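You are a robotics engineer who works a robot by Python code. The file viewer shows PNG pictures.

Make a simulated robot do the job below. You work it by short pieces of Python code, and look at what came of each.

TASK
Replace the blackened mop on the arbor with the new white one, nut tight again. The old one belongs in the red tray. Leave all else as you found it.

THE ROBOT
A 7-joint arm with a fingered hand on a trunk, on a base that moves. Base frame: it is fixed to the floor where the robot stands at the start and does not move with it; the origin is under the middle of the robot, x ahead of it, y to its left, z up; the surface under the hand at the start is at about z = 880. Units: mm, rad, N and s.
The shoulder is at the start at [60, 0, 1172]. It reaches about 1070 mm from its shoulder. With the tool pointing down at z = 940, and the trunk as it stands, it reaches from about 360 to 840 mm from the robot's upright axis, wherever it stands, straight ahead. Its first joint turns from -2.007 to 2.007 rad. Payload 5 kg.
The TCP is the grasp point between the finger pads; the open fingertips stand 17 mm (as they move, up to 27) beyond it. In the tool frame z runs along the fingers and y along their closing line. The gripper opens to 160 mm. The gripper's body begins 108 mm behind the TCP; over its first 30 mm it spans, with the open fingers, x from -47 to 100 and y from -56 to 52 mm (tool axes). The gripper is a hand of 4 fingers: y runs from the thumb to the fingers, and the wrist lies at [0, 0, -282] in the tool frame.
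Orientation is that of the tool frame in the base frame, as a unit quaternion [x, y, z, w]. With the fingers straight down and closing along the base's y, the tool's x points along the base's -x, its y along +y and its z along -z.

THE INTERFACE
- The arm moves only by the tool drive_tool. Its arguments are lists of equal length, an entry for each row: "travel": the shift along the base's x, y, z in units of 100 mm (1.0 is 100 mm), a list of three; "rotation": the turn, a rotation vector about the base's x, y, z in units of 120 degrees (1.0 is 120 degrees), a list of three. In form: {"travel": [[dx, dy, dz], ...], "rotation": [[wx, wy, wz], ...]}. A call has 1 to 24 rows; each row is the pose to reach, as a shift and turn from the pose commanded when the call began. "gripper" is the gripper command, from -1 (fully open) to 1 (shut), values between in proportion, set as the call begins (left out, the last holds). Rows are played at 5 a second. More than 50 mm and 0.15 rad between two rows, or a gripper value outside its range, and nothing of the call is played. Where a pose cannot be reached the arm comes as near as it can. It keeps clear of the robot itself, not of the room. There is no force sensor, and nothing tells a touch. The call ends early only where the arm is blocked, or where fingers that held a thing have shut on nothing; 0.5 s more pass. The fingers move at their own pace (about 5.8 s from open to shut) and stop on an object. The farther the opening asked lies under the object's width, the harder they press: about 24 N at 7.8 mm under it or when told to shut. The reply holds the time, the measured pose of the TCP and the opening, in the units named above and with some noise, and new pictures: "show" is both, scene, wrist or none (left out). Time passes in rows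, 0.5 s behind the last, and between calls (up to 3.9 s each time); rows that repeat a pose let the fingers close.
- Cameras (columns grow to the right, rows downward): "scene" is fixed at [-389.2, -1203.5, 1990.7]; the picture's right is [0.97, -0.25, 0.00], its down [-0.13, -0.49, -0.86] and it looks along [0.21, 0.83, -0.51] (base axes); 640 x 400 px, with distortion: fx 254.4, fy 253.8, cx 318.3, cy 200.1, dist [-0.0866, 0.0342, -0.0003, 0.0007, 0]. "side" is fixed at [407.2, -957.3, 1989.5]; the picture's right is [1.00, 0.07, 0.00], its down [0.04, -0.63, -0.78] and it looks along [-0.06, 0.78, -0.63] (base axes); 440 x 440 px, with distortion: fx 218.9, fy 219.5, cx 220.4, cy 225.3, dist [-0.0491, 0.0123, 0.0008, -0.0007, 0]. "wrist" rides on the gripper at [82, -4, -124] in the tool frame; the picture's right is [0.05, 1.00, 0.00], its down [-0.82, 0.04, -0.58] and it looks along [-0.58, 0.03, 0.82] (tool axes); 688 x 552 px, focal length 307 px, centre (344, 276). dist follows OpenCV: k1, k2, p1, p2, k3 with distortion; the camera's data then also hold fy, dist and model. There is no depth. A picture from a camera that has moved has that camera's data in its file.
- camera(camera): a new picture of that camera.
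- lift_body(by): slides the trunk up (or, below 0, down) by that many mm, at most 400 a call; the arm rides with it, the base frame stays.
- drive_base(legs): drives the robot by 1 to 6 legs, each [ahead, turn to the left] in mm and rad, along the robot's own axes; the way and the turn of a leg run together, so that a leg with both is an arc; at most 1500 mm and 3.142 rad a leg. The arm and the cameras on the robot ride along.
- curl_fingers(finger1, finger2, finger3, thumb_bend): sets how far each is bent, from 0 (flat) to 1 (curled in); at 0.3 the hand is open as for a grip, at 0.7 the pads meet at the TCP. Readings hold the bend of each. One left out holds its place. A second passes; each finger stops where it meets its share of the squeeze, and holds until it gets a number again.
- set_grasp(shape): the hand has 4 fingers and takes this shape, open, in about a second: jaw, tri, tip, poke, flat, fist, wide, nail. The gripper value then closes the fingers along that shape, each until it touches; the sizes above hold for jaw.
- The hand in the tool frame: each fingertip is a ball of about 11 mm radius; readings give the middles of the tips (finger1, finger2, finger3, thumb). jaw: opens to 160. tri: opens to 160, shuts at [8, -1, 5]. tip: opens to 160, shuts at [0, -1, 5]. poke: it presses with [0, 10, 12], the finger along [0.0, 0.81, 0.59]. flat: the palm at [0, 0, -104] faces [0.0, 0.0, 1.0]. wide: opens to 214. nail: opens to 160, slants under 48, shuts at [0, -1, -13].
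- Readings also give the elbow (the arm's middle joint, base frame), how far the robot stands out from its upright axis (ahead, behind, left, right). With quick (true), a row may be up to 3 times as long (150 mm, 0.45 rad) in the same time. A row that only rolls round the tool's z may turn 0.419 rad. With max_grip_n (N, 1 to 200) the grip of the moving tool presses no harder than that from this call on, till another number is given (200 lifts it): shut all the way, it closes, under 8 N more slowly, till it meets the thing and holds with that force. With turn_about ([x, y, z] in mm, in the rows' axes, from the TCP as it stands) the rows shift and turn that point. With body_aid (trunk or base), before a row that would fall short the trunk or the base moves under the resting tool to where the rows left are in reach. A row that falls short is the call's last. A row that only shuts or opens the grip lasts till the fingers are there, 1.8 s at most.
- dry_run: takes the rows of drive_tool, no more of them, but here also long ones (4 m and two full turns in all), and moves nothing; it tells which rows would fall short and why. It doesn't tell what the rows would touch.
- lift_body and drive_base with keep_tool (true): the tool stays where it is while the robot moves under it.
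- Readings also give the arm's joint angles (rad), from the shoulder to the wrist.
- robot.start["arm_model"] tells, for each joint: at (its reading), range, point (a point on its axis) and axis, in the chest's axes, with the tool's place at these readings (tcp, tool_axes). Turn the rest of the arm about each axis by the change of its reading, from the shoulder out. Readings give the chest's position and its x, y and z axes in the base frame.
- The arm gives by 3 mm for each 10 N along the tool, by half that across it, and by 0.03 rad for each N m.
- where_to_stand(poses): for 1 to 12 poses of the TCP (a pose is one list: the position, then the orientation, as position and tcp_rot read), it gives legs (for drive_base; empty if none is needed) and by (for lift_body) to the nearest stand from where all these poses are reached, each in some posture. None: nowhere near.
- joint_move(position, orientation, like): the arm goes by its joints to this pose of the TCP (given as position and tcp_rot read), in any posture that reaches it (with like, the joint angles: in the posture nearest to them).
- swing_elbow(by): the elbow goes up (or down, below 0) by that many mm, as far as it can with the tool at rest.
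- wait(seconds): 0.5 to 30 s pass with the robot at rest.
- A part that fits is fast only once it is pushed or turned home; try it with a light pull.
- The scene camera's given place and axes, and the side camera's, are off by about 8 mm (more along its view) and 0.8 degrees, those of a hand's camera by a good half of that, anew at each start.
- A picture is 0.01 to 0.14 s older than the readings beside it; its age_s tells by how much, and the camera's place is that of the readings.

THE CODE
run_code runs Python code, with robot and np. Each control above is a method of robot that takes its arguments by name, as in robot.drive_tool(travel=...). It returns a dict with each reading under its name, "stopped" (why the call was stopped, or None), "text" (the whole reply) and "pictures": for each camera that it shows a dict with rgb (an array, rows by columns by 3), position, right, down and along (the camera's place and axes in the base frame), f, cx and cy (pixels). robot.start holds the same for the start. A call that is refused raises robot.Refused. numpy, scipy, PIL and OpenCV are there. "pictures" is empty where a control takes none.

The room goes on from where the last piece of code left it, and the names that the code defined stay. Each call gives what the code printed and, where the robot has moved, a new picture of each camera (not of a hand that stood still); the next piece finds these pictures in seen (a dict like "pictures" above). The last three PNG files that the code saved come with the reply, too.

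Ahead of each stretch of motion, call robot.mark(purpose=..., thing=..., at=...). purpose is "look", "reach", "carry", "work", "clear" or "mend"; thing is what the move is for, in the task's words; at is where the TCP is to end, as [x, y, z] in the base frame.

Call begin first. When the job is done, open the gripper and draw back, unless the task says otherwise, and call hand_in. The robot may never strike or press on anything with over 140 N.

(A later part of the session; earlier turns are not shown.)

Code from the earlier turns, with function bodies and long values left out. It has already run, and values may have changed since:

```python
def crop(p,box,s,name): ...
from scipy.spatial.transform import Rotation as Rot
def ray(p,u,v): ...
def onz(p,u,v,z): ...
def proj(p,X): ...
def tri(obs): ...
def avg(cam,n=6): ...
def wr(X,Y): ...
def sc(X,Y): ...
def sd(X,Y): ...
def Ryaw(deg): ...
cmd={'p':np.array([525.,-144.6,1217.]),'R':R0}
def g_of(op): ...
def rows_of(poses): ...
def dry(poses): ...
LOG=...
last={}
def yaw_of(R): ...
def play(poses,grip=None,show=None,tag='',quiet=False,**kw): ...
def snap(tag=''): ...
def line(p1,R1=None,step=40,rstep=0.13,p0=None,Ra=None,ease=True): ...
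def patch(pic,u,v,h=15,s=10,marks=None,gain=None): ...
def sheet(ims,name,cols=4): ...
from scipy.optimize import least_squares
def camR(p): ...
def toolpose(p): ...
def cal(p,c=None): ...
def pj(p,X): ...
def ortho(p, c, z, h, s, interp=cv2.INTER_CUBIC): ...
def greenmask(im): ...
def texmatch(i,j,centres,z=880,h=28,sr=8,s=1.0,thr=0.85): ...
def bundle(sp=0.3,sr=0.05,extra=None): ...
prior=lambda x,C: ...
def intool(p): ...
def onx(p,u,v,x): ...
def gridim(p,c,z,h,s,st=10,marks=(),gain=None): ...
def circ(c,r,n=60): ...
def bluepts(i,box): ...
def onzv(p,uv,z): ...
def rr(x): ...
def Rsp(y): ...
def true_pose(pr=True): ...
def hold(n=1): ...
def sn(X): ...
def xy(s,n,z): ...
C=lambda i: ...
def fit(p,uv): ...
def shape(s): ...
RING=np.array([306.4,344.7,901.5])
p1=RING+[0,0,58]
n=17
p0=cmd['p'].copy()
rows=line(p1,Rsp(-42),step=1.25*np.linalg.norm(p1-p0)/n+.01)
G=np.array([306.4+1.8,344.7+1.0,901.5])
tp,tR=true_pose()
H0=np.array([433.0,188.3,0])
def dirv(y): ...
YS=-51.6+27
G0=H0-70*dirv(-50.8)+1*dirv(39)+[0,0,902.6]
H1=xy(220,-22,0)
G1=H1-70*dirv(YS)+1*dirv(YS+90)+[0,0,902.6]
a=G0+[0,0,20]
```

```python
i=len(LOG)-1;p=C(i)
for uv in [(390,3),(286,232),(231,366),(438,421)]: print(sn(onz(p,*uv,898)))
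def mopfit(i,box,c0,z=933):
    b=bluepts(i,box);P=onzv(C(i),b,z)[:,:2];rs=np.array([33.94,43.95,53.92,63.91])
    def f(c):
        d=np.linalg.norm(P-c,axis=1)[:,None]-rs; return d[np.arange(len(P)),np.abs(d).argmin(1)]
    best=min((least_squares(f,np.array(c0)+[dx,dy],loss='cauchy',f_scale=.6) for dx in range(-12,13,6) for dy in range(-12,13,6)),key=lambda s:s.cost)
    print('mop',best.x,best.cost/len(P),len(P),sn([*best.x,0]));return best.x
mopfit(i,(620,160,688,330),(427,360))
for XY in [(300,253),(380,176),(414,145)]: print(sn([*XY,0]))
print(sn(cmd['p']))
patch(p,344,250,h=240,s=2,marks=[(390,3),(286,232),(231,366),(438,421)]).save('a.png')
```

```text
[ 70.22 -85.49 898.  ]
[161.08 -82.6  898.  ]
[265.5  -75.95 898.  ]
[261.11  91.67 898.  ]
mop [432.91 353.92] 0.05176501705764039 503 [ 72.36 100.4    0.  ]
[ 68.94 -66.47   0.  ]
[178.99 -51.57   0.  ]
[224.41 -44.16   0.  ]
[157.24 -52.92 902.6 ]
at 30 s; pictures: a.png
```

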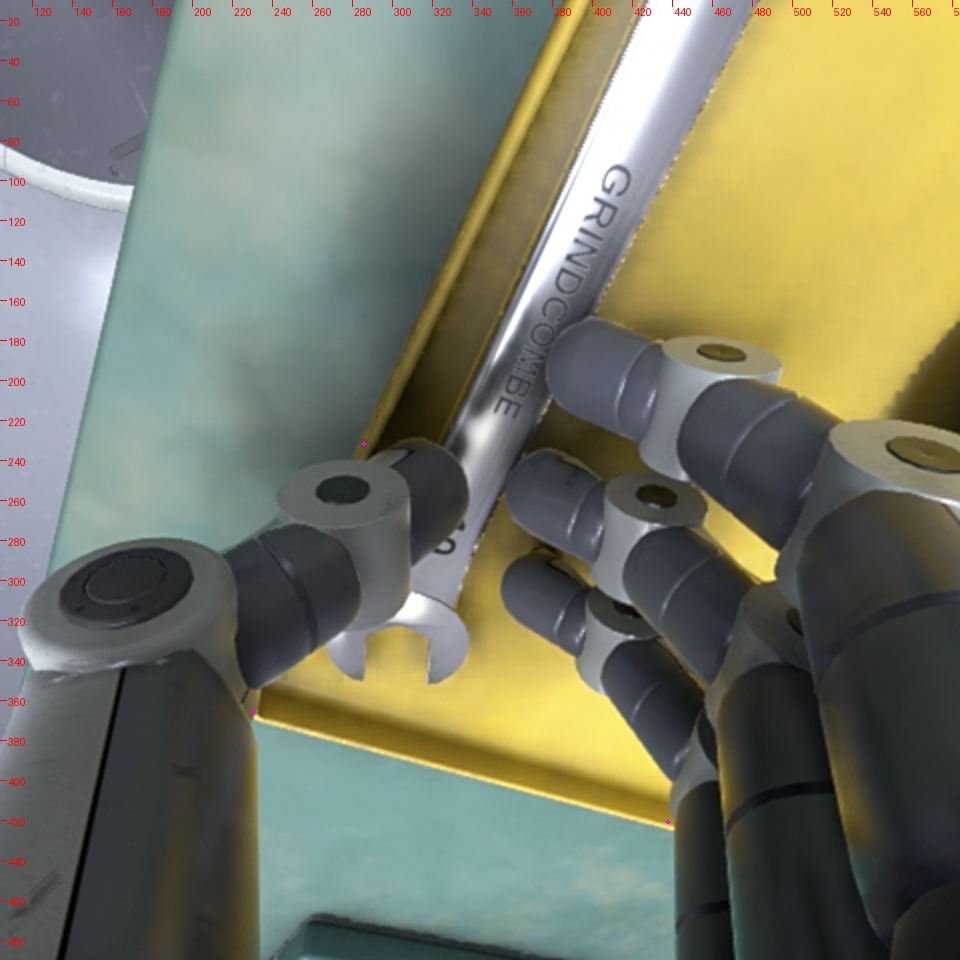

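```python
H1=xy(234,-47.5,0);YS=-76
Ha=xy(224.4,-44.2,0)
rows=line(Ha-67*dirv(-46)+1*dirv(44)+[0,0,903.2],Rsp(-46),rstep=0.12,ease=False)
for t in np.linspace(0,1,9)[1:]:
    y=-46+(YS+46)*t; rows.append((Ha+(H1-Ha)*t-67*dirv(y)+1*dirv(y+90)+[0,0,903.2],Rsp(y-1.5*t)))
for p,R in rows: print(sn(p),round(yaw_of(R),1))
robot.mark(purpose='mend',thing='spanner',at=rows[-1][0].tolist())
play(rows,show='wrist',tag='slid2');true_pose();print(last['fingertips'])
gridim(C(len(LOG)-1),(420,240),893,150,3.5,marks=[H1-k*dirv(YS) for k in range(0,203,10)]).save('a.png')
```

```text
[157.35 -52.13 902.75] -30.0
[157.46 -51.35 902.9 ] -35.3
[157.57 -50.56 903.05] -40.7
[157.68 -49.78 903.2 ] -46.0
[158.66 -45.81 903.2 ] -49.9
[159.93 -41.84 903.2 ] -53.9
[161.48 -37.88 903.2 ] -57.8
[163.32 -33.95 903.2 ] -61.8
[165.44 -30.08 903.2 ] -65.7
[167.84 -26.27 903.2 ] -69.6
[170.51 -22.55 903.2 ] -73.6
[173.45 -18.94 903.2 ] -77.5
slid2 t 32.7 pos [400.9, 201.3, 905.9] dp [-1.2  0.7  2.7] dR [-0.15  0.2   0.57] open 12.2 q [-0.443, 0.36, 0.108, 2.313, -0.257, 0.508, 0.298]
LOG 14 slid2
  cam-pose [401.64 200.25 906.  ] dp [-0.5  -0.35  2.8 ] dR [-0.28  0.17  0.75]
[[30.1, 17.3, 5.5], [0.4, 16.8, 6.1], [-29.8, 19.6, 6.8], [0.2, -19.1, 4.0]]
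at 33 s; pictures: scene, wrist, side, a.png
```

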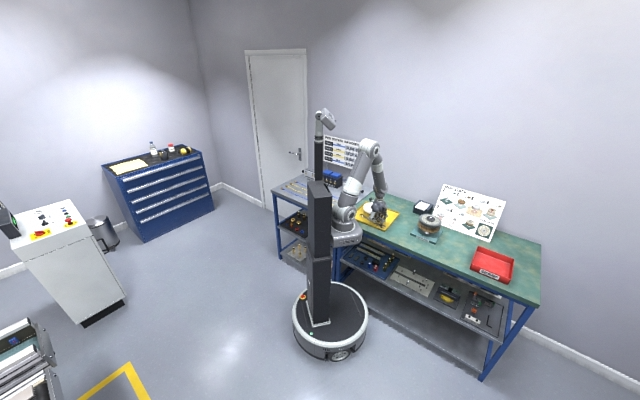

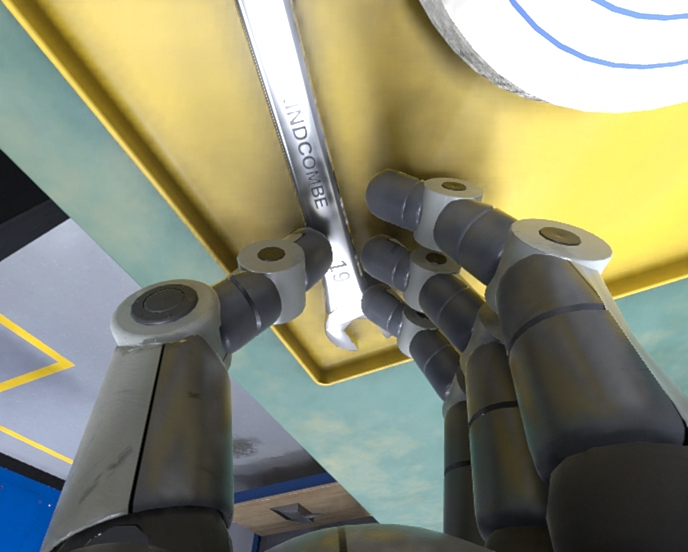

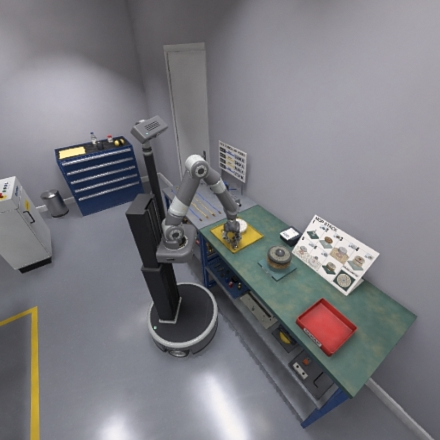

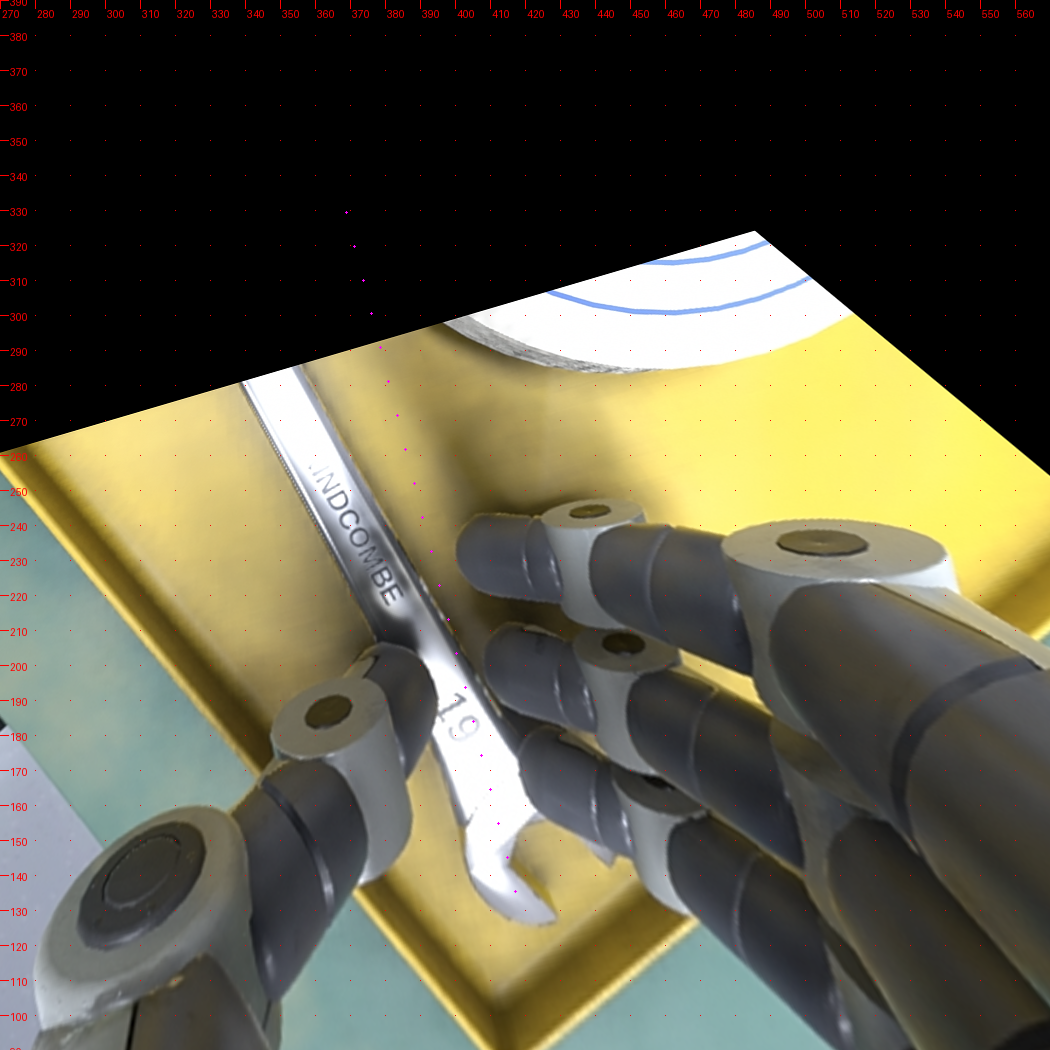

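```python
robot.mark(purpose='mend',thing='spanner',at=[404.5,200,902])
play(line([404.5,200,902.0],Rsp(-91),rstep=0.05),grip=g_of(18),show='wrist',tag='slid3');true_pose();print(last['fingertips'])
H1=np.array([411.4,143,0]);YS=-77.5
gridim(C(len(LOG)-1),(420,220),893,150,3.5,marks=[H1-k*dirv(YS) for k in range(0,203,10)]).save('a.png')
```

```text
slid3 t 34.5 pos [405.8, 199.2, 905.3] dp [ 1.3 -0.8  3.3] dR [0.01 0.23 0.84] open 18.9 q [-0.499, 0.365, 0.044, 2.302, -0.216, 0.513, 0.489]
LOG 15 slid3
  cam-pose [404.8  199.03 905.42] dp [ 0.3  -0.97  3.42] dR [0.02 0.3  0.89]
[[30.1, 18.9, 7.3], [-0.1, 19.9, 5.7], [-29.8, 20.9, 7.0], [0.4, -21.3, 4.3]]
at 34 s; pictures: scene, wrist, side, a.png
```

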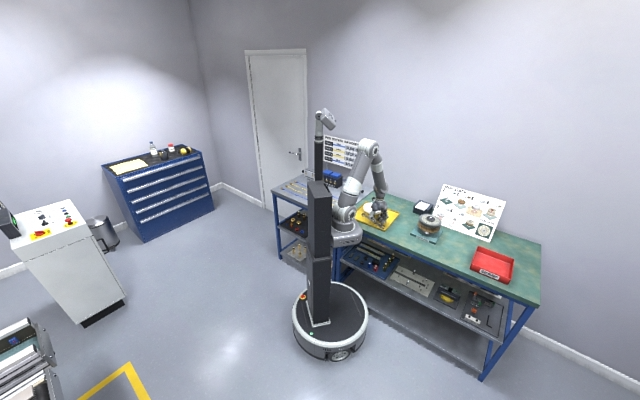

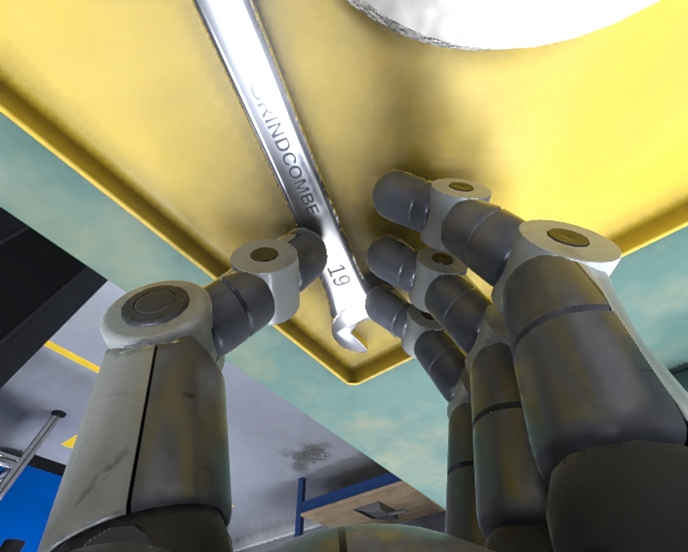

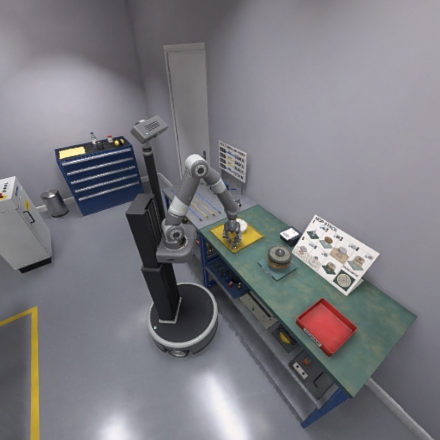

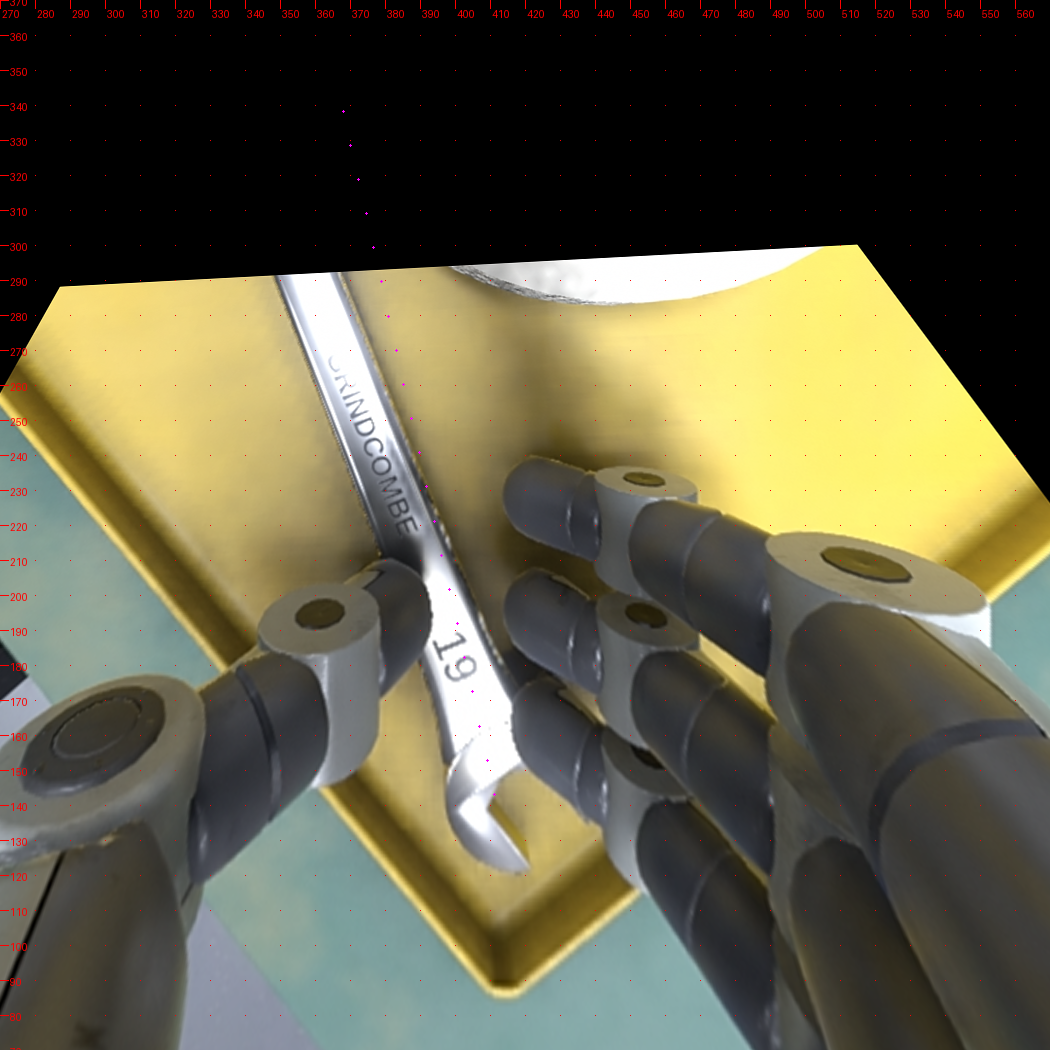

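```python
PN=np.array([417.5,141.5,0])-88*dirv(-68.4)
robot.mark(purpose='mend',thing='spanner',at=[PN[0],PN[1],885])
play(line(cmd['p']+[0,0,10],step=10,ease=False)+line(PN+[0,0,965],Ryaw(-80),p0=cmd['p']+[0,0,10],step=25),grip=g_of(40),max_grip_n=200,tag='up')
shape('nail')
play(line(PN+[0,0,945],step=1.25*20/11+.01),grip=g_of(30),show='wrist',tag='nail over');true_pose();print(last['fingertips'],last['bend'])
gridim(C(len(LOG)-1),(410,240),893,150,3.5,marks=[PN]).save('a.png')
patch(LOG[-1]['pic'],344,285,h=180,s=3,marks=[]).save('b.png')
```

```text
up t 36.0 pos [386.1, 223.2, 965.9] dp [ 1.  -0.1  0.9] dR [ 0.03 -0.32 -0.02] open 41.1 q [-0.49, 0.234, 0.12, 2.272, -0.243, 0.737, 0.286]
nail [386.1, 223.4, 965.9] 160.2 [[30.7, 120.8, -11.1], [0.0, 88.7, 7.0], [-30.4, 118.2, -10.0], [-0.3, -90.2, 4.9]] None
nail over t 39.6 pos [385.5, 222.7, 945.0] dp [ 0.4 -0.6  0. ] dR [ 0.03 -0.32 -0.18] open 30.3 q [-0.496, 0.279, 0.117, 2.279, -0.237, 0.675, 0.314]
LOG 16 nail over
  cam-pose [386.58 223.63 946.1 ] dp [1.47 0.31 1.1 ] dR [ 0.06 -0.27 -0.18]
[[30.3, 120.2, -10.6], [0.1, 20.8, -14.3], [-30.0, 123.2, -13.8], [0.1, -30.8, -13.5]] [0.05, 0.71, 0.02, 0.51]
at 40 s; pictures: scene, wrist, side, a.png, b.png
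```

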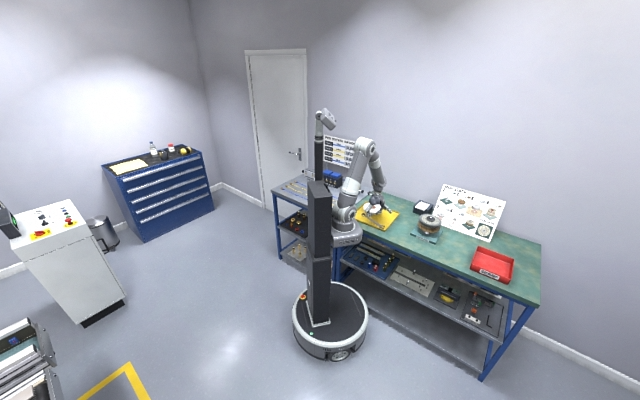

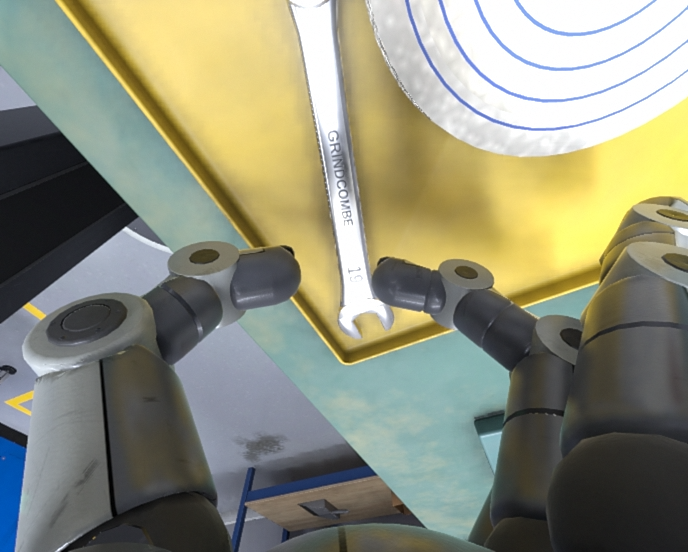

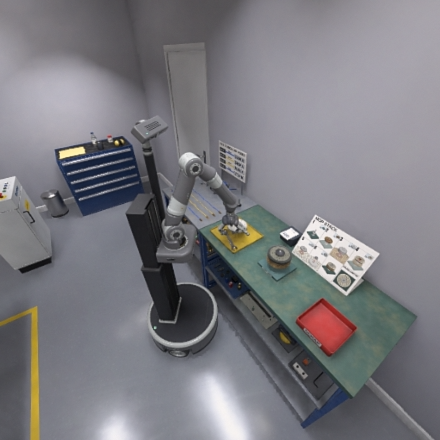

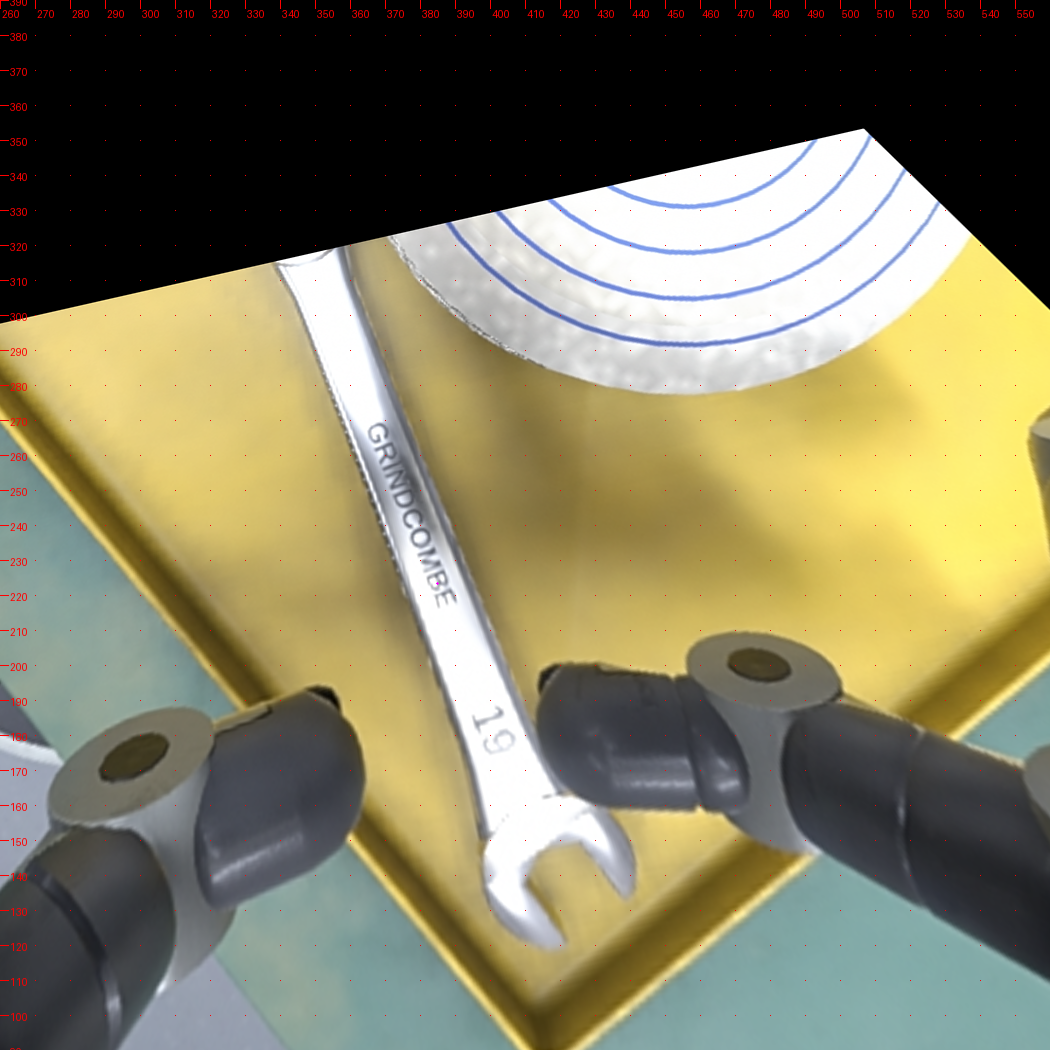

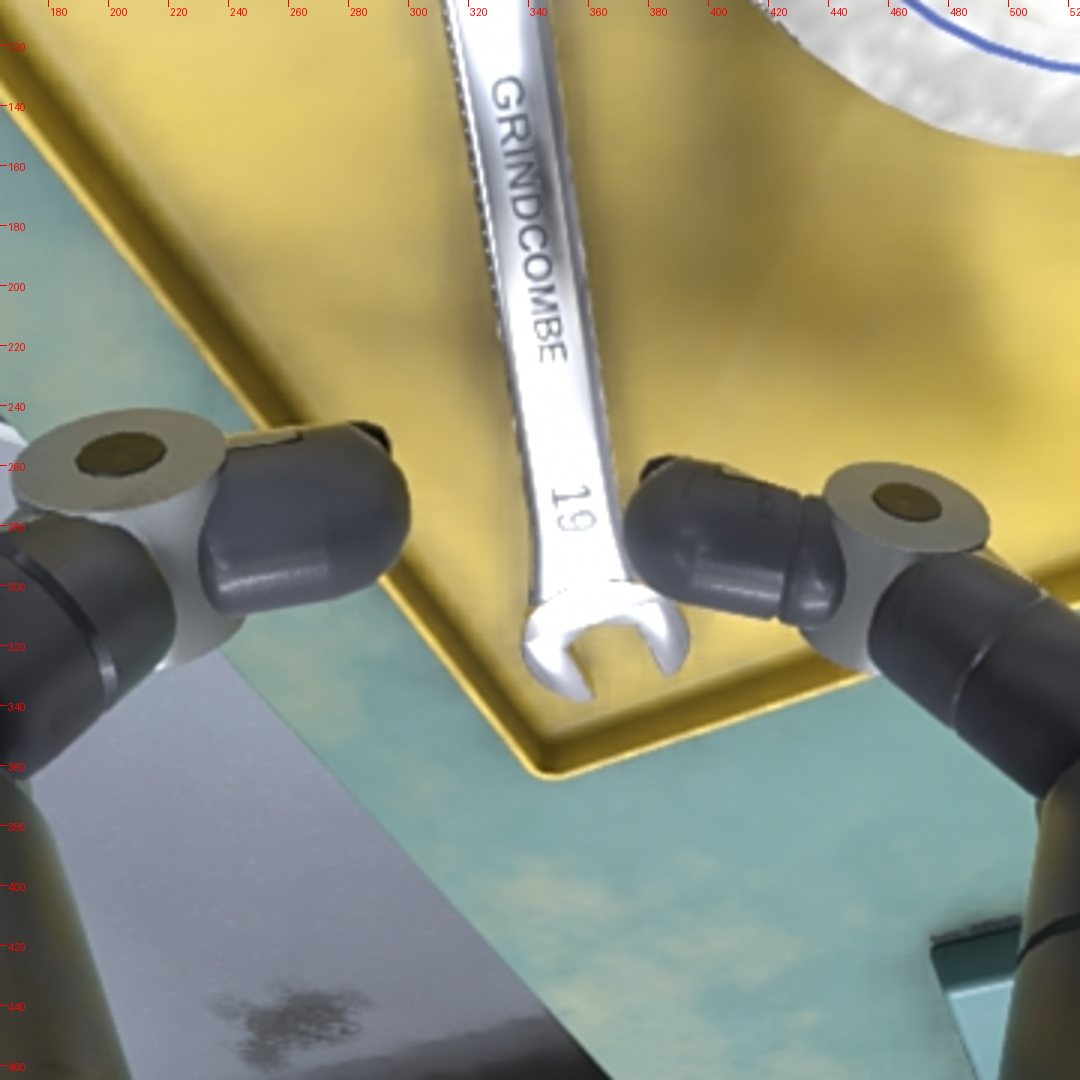

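```python
G=np.array([390.6,227.8,882.5])
robot.mark(purpose='reach',thing='spanner',at=G.tolist())
rows=[(G+[0,0,h],cmd['R']) for h in(55,43,30,19,10,4,0)]
play(rows,show='wrist',tag='nail down');true_pose();print(last['fingertips'],last['bend'])
patch(LOG[-1]['pic'],344,285,h=180,s=3,marks=[]).save('b.png')
```

```text
nail down t 41.4 pos [392.5, 228.8, 883.1] dp [1.9 1.  0.6] dR [ 0.19 -0.31 -0.02] open 31.1 q [-0.52, 0.442, 0.093, 2.269, -0.227, 0.499, 0.396]
LOG 17 nail down
  cam-pose [390.33 228.86 882.59] dp [-0.27  1.06  0.09] dR [-0.02 -0.19 -0.16]
[[29.6, 125.9, -14.8], [-0.5, 26.0, -12.6], [-30.0, 123.2, -13.8], [0.4, -27.7, -14.6]] [0.01, 0.68, 0.01, 0.53]
at 41 s; pictures: scene, wrist, side, b.png
```

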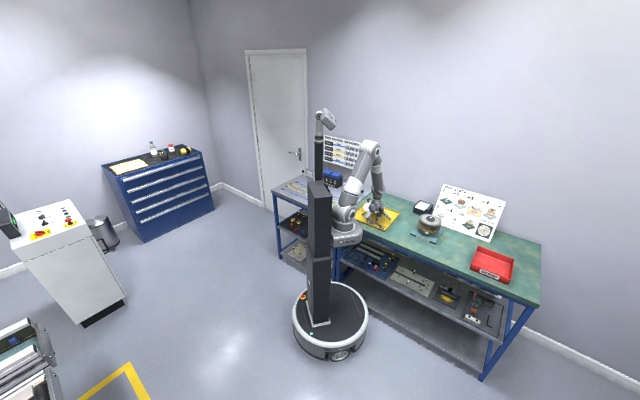

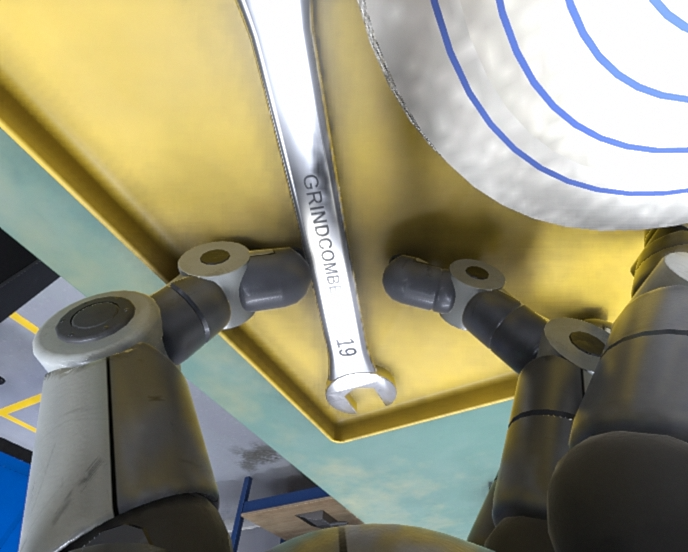

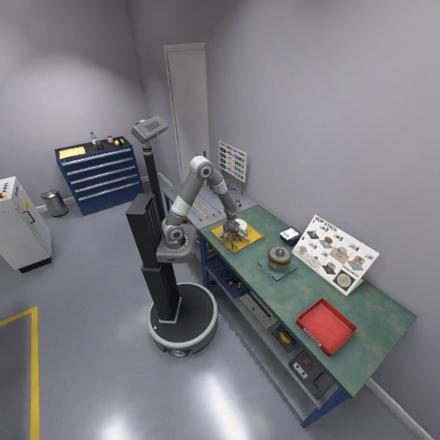

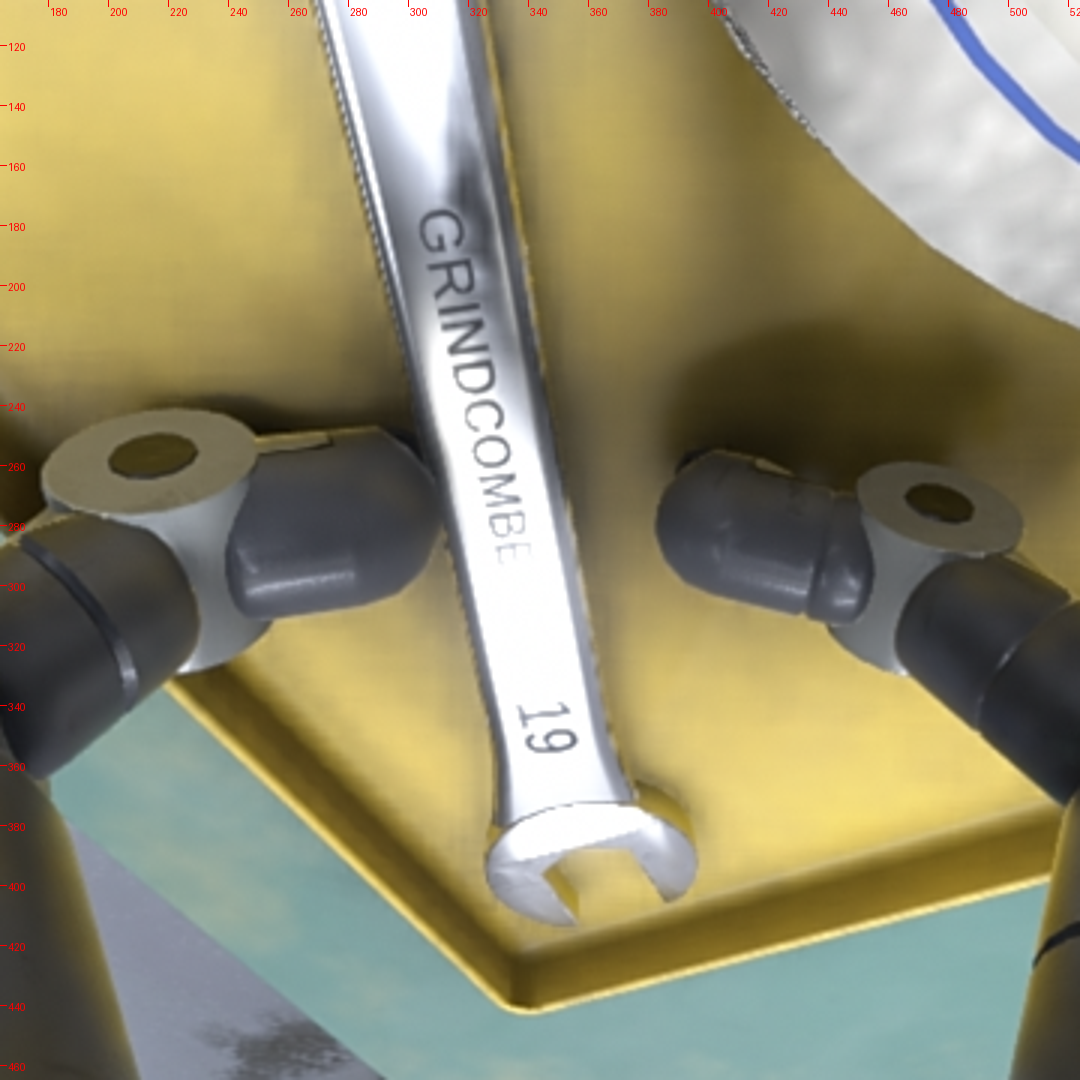

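```python
Rn=Ryaw(-79)*Rot.from_euler('x',-1.5,degrees=True)
G2=G+[0,0,-2]-1.5*dirv(10)
play([(G2,Rn)],tag='seat');true_pose();print(last['fingertips'])
G3=G2-3.5*dirv(10)
play([(G3,Rn),(G3,Rn),(G3,Rn),(G3,Rn)],grip=1,max_grip_n=14,show='wrist',tag='nail shut');true_pose();print(last['fingertips'])
play([(G3+[0,0,5],Rn),(G3+[0,0,10],Rn)],show='wrist',tag='nail lift');true_pose();print(last['fingertips'])
sheet([patch(L['pic'],344,285,h=150,s=3,marks=[]) for L in LOG[-2:]],'b.png',2)
```

```text
seat t 42.1 pos [389.6, 228.6, 881.4] dp [0.5 1.1 0.9] dR [-0.09  0.27 -0.29] open 31.3 q [-0.532, 0.435, 0.087, 2.288, -0.234, 0.466, 0.41]
  cam-pose [388.56 228.06 881.53] dp [-0.56  0.52  1.03] dR [ 0.02  0.24 -0.24]
[[29.6, 125.9, -14.8], [-0.5, 26.0, -12.6], [-30.0, 123.2, -13.8], [-0.3, -26.8, -14.6]]
nail shut t 43.4 pos [386.5, 226.8, 881.8] dp [ 0.8 -0.1  1.3] dR [-0.07  0.11 -0.29] open 16.2 q [-0.536, 0.429, 0.087, 2.297, -0.234, 0.459, 0.415]
LOG 18 nail shut
  cam-pose [386.08 226.77 881.86] dp [ 0.4  -0.16  1.36] dR [ 0.02  0.18 -0.19]
[[30.1, 118.9, -10.5], [-0.2, 16.1, -11.1], [-29.6, 118.2, -9.9], [0.1, -22.6, -14.4]]
nail lift t 44.3 pos [385.8, 226.9, 890.2] dp [ 0.1 -0.  -0.3] dR [-0.16  0.18 -0.13] open 13.0 q [-0.531, 0.407, 0.091, 2.3, -0.234, 0.482, 0.405]
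LOG 19 nail lift
  cam-pose [386.59 225.87 889.75] dp [ 0.92 -1.06 -0.75] dR [ 0.05  0.07 -0.12]
[[29.9, 113.7, -5.8], [0.4, 14.5, -12.3], [-29.4, 113.9, -5.4], [0.1, -20.7, -13.8]]
at 44 s; pictures: scene, wrist, side, b.png
```

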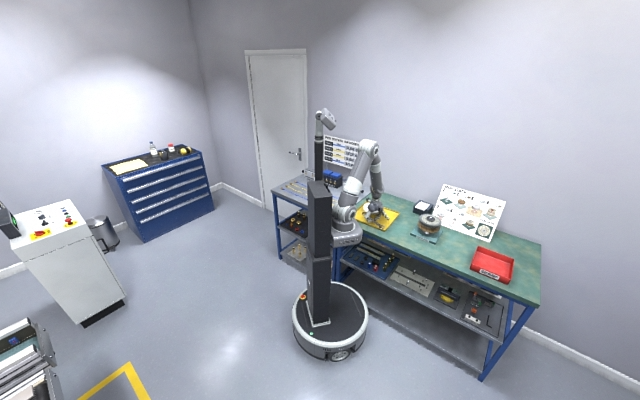

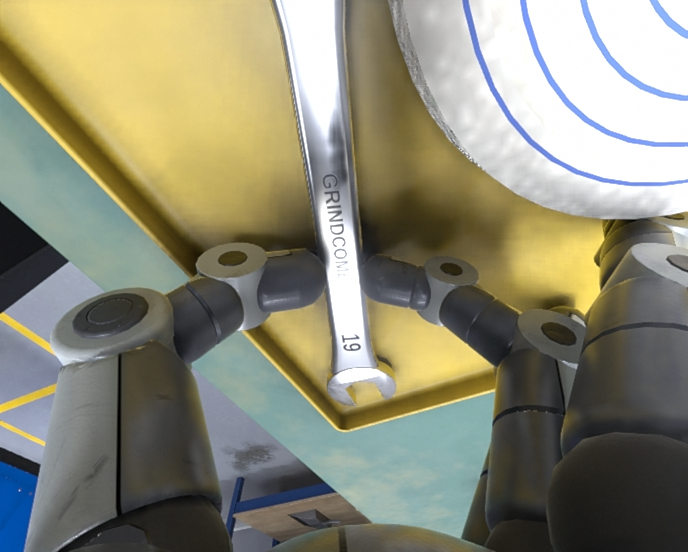

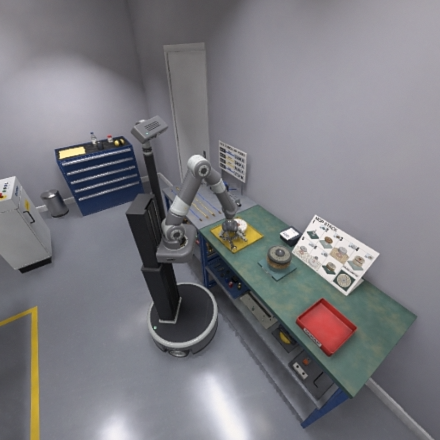

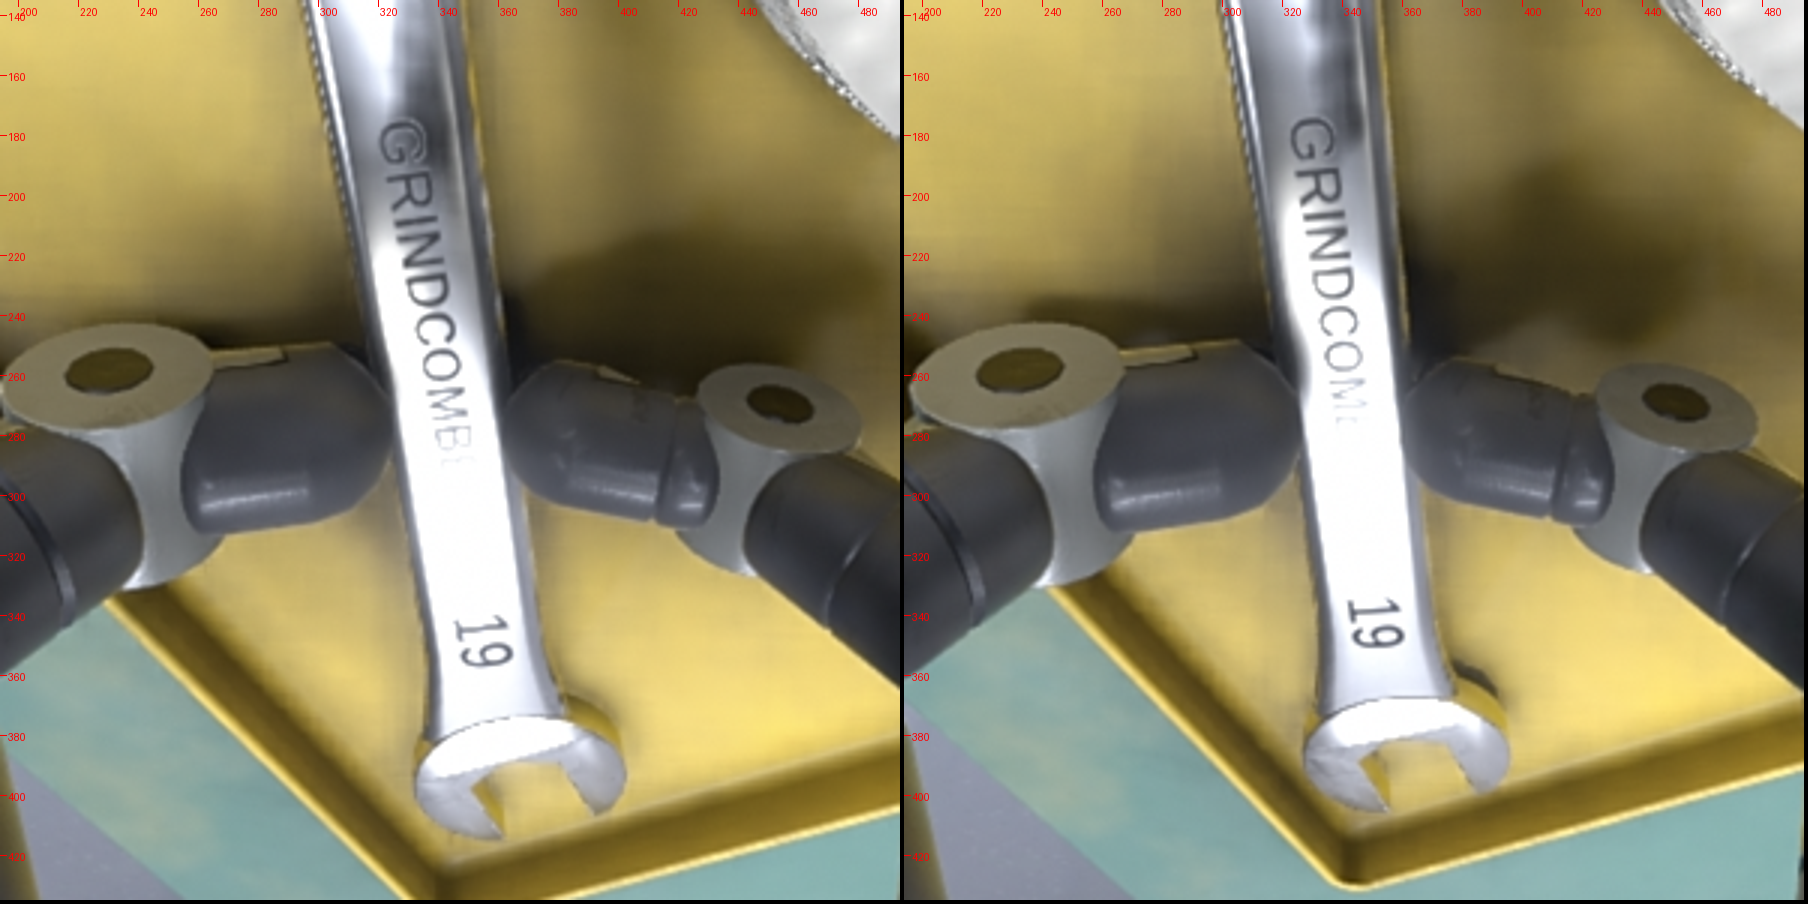

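```python
robot.mark(purpose='carry',thing='spanner',at=xy(355,15,900).tolist())
b=cmd['p']+[-7,-5,0]
play([(cmd['p']+[-3.5,-2.5,0],Rn),(b+[0,0,1],Rn),(b+[0,0,6],Rn),(b+[0,0,12],Rn)],max_grip_n=20,show='wrist',tag='nail lift2');true_pose();print(last['fingertips'])
sheet([patch(L['pic'],344,285,h=150,s=3,marks=[]) for L in LOG[-2:]],'b.png',2)
```

```text
nail lift2 t 45.6 pos [379.0, 222.0, 903.2] dp [0.3 0.1 0.7] dR [-0.16  0.18 -0.13] open 11.5 q [-0.525, 0.361, 0.098, 2.325, -0.232, 0.504, 0.393]
LOG 20 nail lift2
  cam-pose [378.97 222.82 902.92] dp [0.29 0.89 0.42] dR [-0.01  0.11 -0.16]
[[30.3, 114.1, -7.2], [0.4, 14.5, -12.3], [-29.3, 114.1, -5.9], [0.1, -20.7, -13.8]]
at 46 s; pictures: scene, wrist, side, b.png
```

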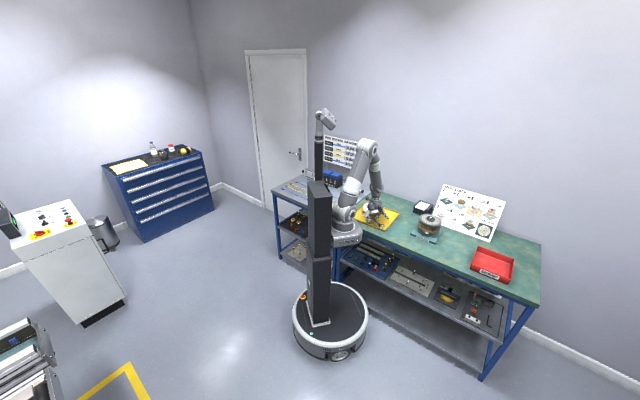

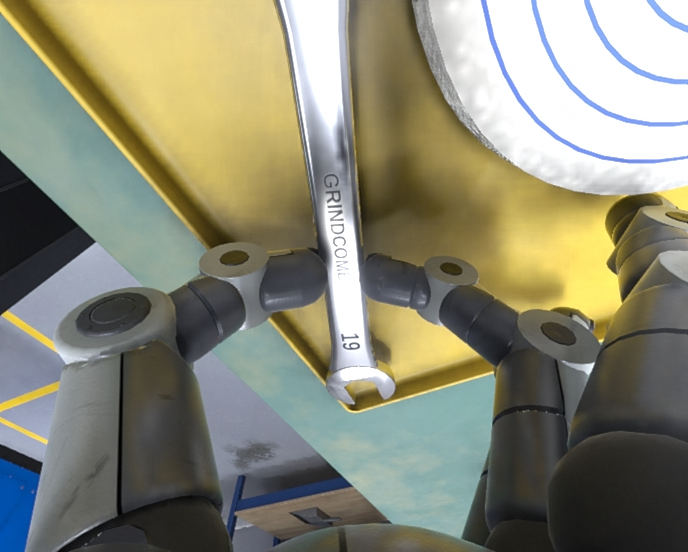

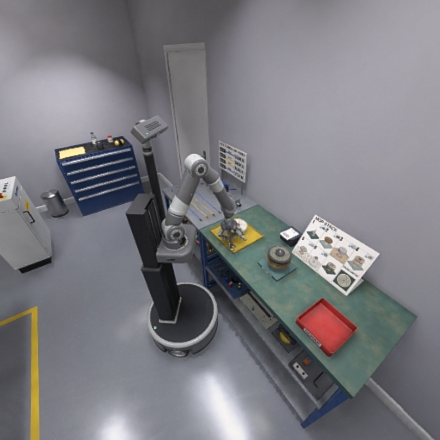

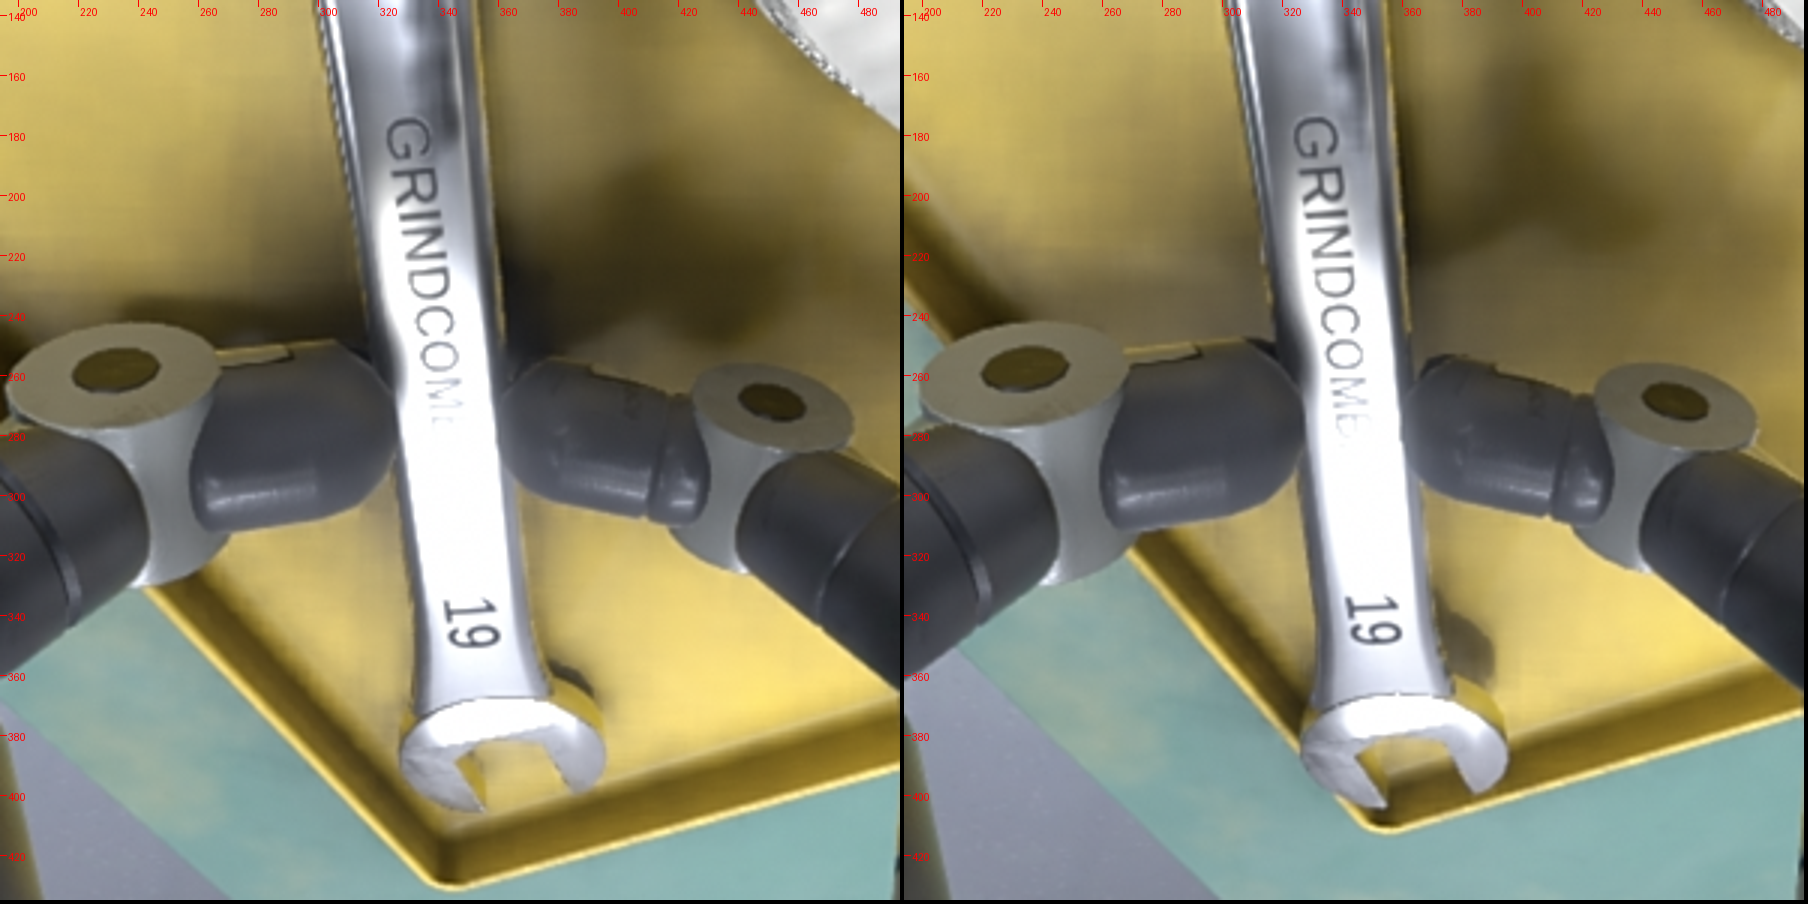

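```python
from scipy.interpolate import PchipInterpolator
def curve(way,step=35,rstep=0.12,slow_end=True,slow_start=True):
    Pp=[cmd['p'].copy()]+[np.array(w[0],float) for w in way]; Rs=[cmd['R']]+[w[1] for w in way]
    for k in range(1,len(Rs)):
        if Rs[k] is None: Rs[k]=Rs[k-1]
    d=[max(np.linalg.norm(Pp[k+1]-Pp[k])/step,(Rs[k+1]*Rs[k].inv()).magnitude()/rstep,1e-3) for k in range(len(way))]
    u=np.r_[0,np.cumsum(d)];f=PchipInterpolator(u,np.array(Pp))
    n=int(np.ceil(u[-1]+slow_end*1.0+slow_start*1.0));w=np.ones(n)
    if n>=4:
        if slow_start: w[0]=.35;w[1]=.7
        if slow_end: w[-1]=.3;w[-2]=.7
    out=[]
    for t in np.cumsum(w)/w.sum()*u[-1]:
        k=min(np.searchsorted(u,t,side='right')-1,len(way)-1);a=(t-u[k])/d[k]
        out.append((f(t),Rot.from_rotvec((Rs[k+1]*Rs[k].inv()).as_rotvec()*a)*Rs[k]))
    return out
q=intool(LOG[-1]['pic'])
print('hex in tool',onz(q,364,391,-4),'tips',onz(q,355.5,404,-3),onz(q,386,399,-3),'shank',onz(q,344.5,275,-11))
Rn2=Ryaw(-57)*Rot.from_euler('x',-1.5,degrees=True)
print(sn(cmd['p']))
rows=curve([(xy(160,-31,922),None),(xy(200,-36,932),Ryaw(-73)*Rot.from_euler('x',-1.5,degrees=True)),(xy(300,-2,932),Rn2),(xy(351,17,922),Rn2)],step=22)
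robot.mark(purpose='carry',thing='spanner',at=xy(351,17,897).tolist())
play(rows,show='wrist',tag='over bridge');true_pose();print(last['fingertips'])
patch(LOG[-1]['pic'],344,320,h=180,s=3,marks=[]).save('b.png')
```

```text
hex in tool [-96.15  14.55  -4.  ] tips [-112.65   10.24   -3.  ] [-105.79   30.27   -3.  ] shank [  0.04  -3.07 -11.  ]
[142.16 -24.08 902.5 ]
over bridge t 48.5 pos [542.0, 83.9, 922.5] dp [1.4 0.2 0.5] dR [-0.09 -0.05 -0.13] open 11.0 q [-0.049, 0.489, 0.138, 2.016, -0.279, 0.717, -0.513]
LOG 21 over bridge
  cam-pose [540.92  83.68 921.67] dp [ 0.32  0.01 -0.33] dR [-0.   -0.02 -0.13]
[[29.7, 116.0, -6.7], [0.2, 15.1, -11.0], [-29.3, 114.1, -5.9], [0.1, -20.7, -13.8]]
at 48 s; pictures: scene, wrist, side, b.png
```

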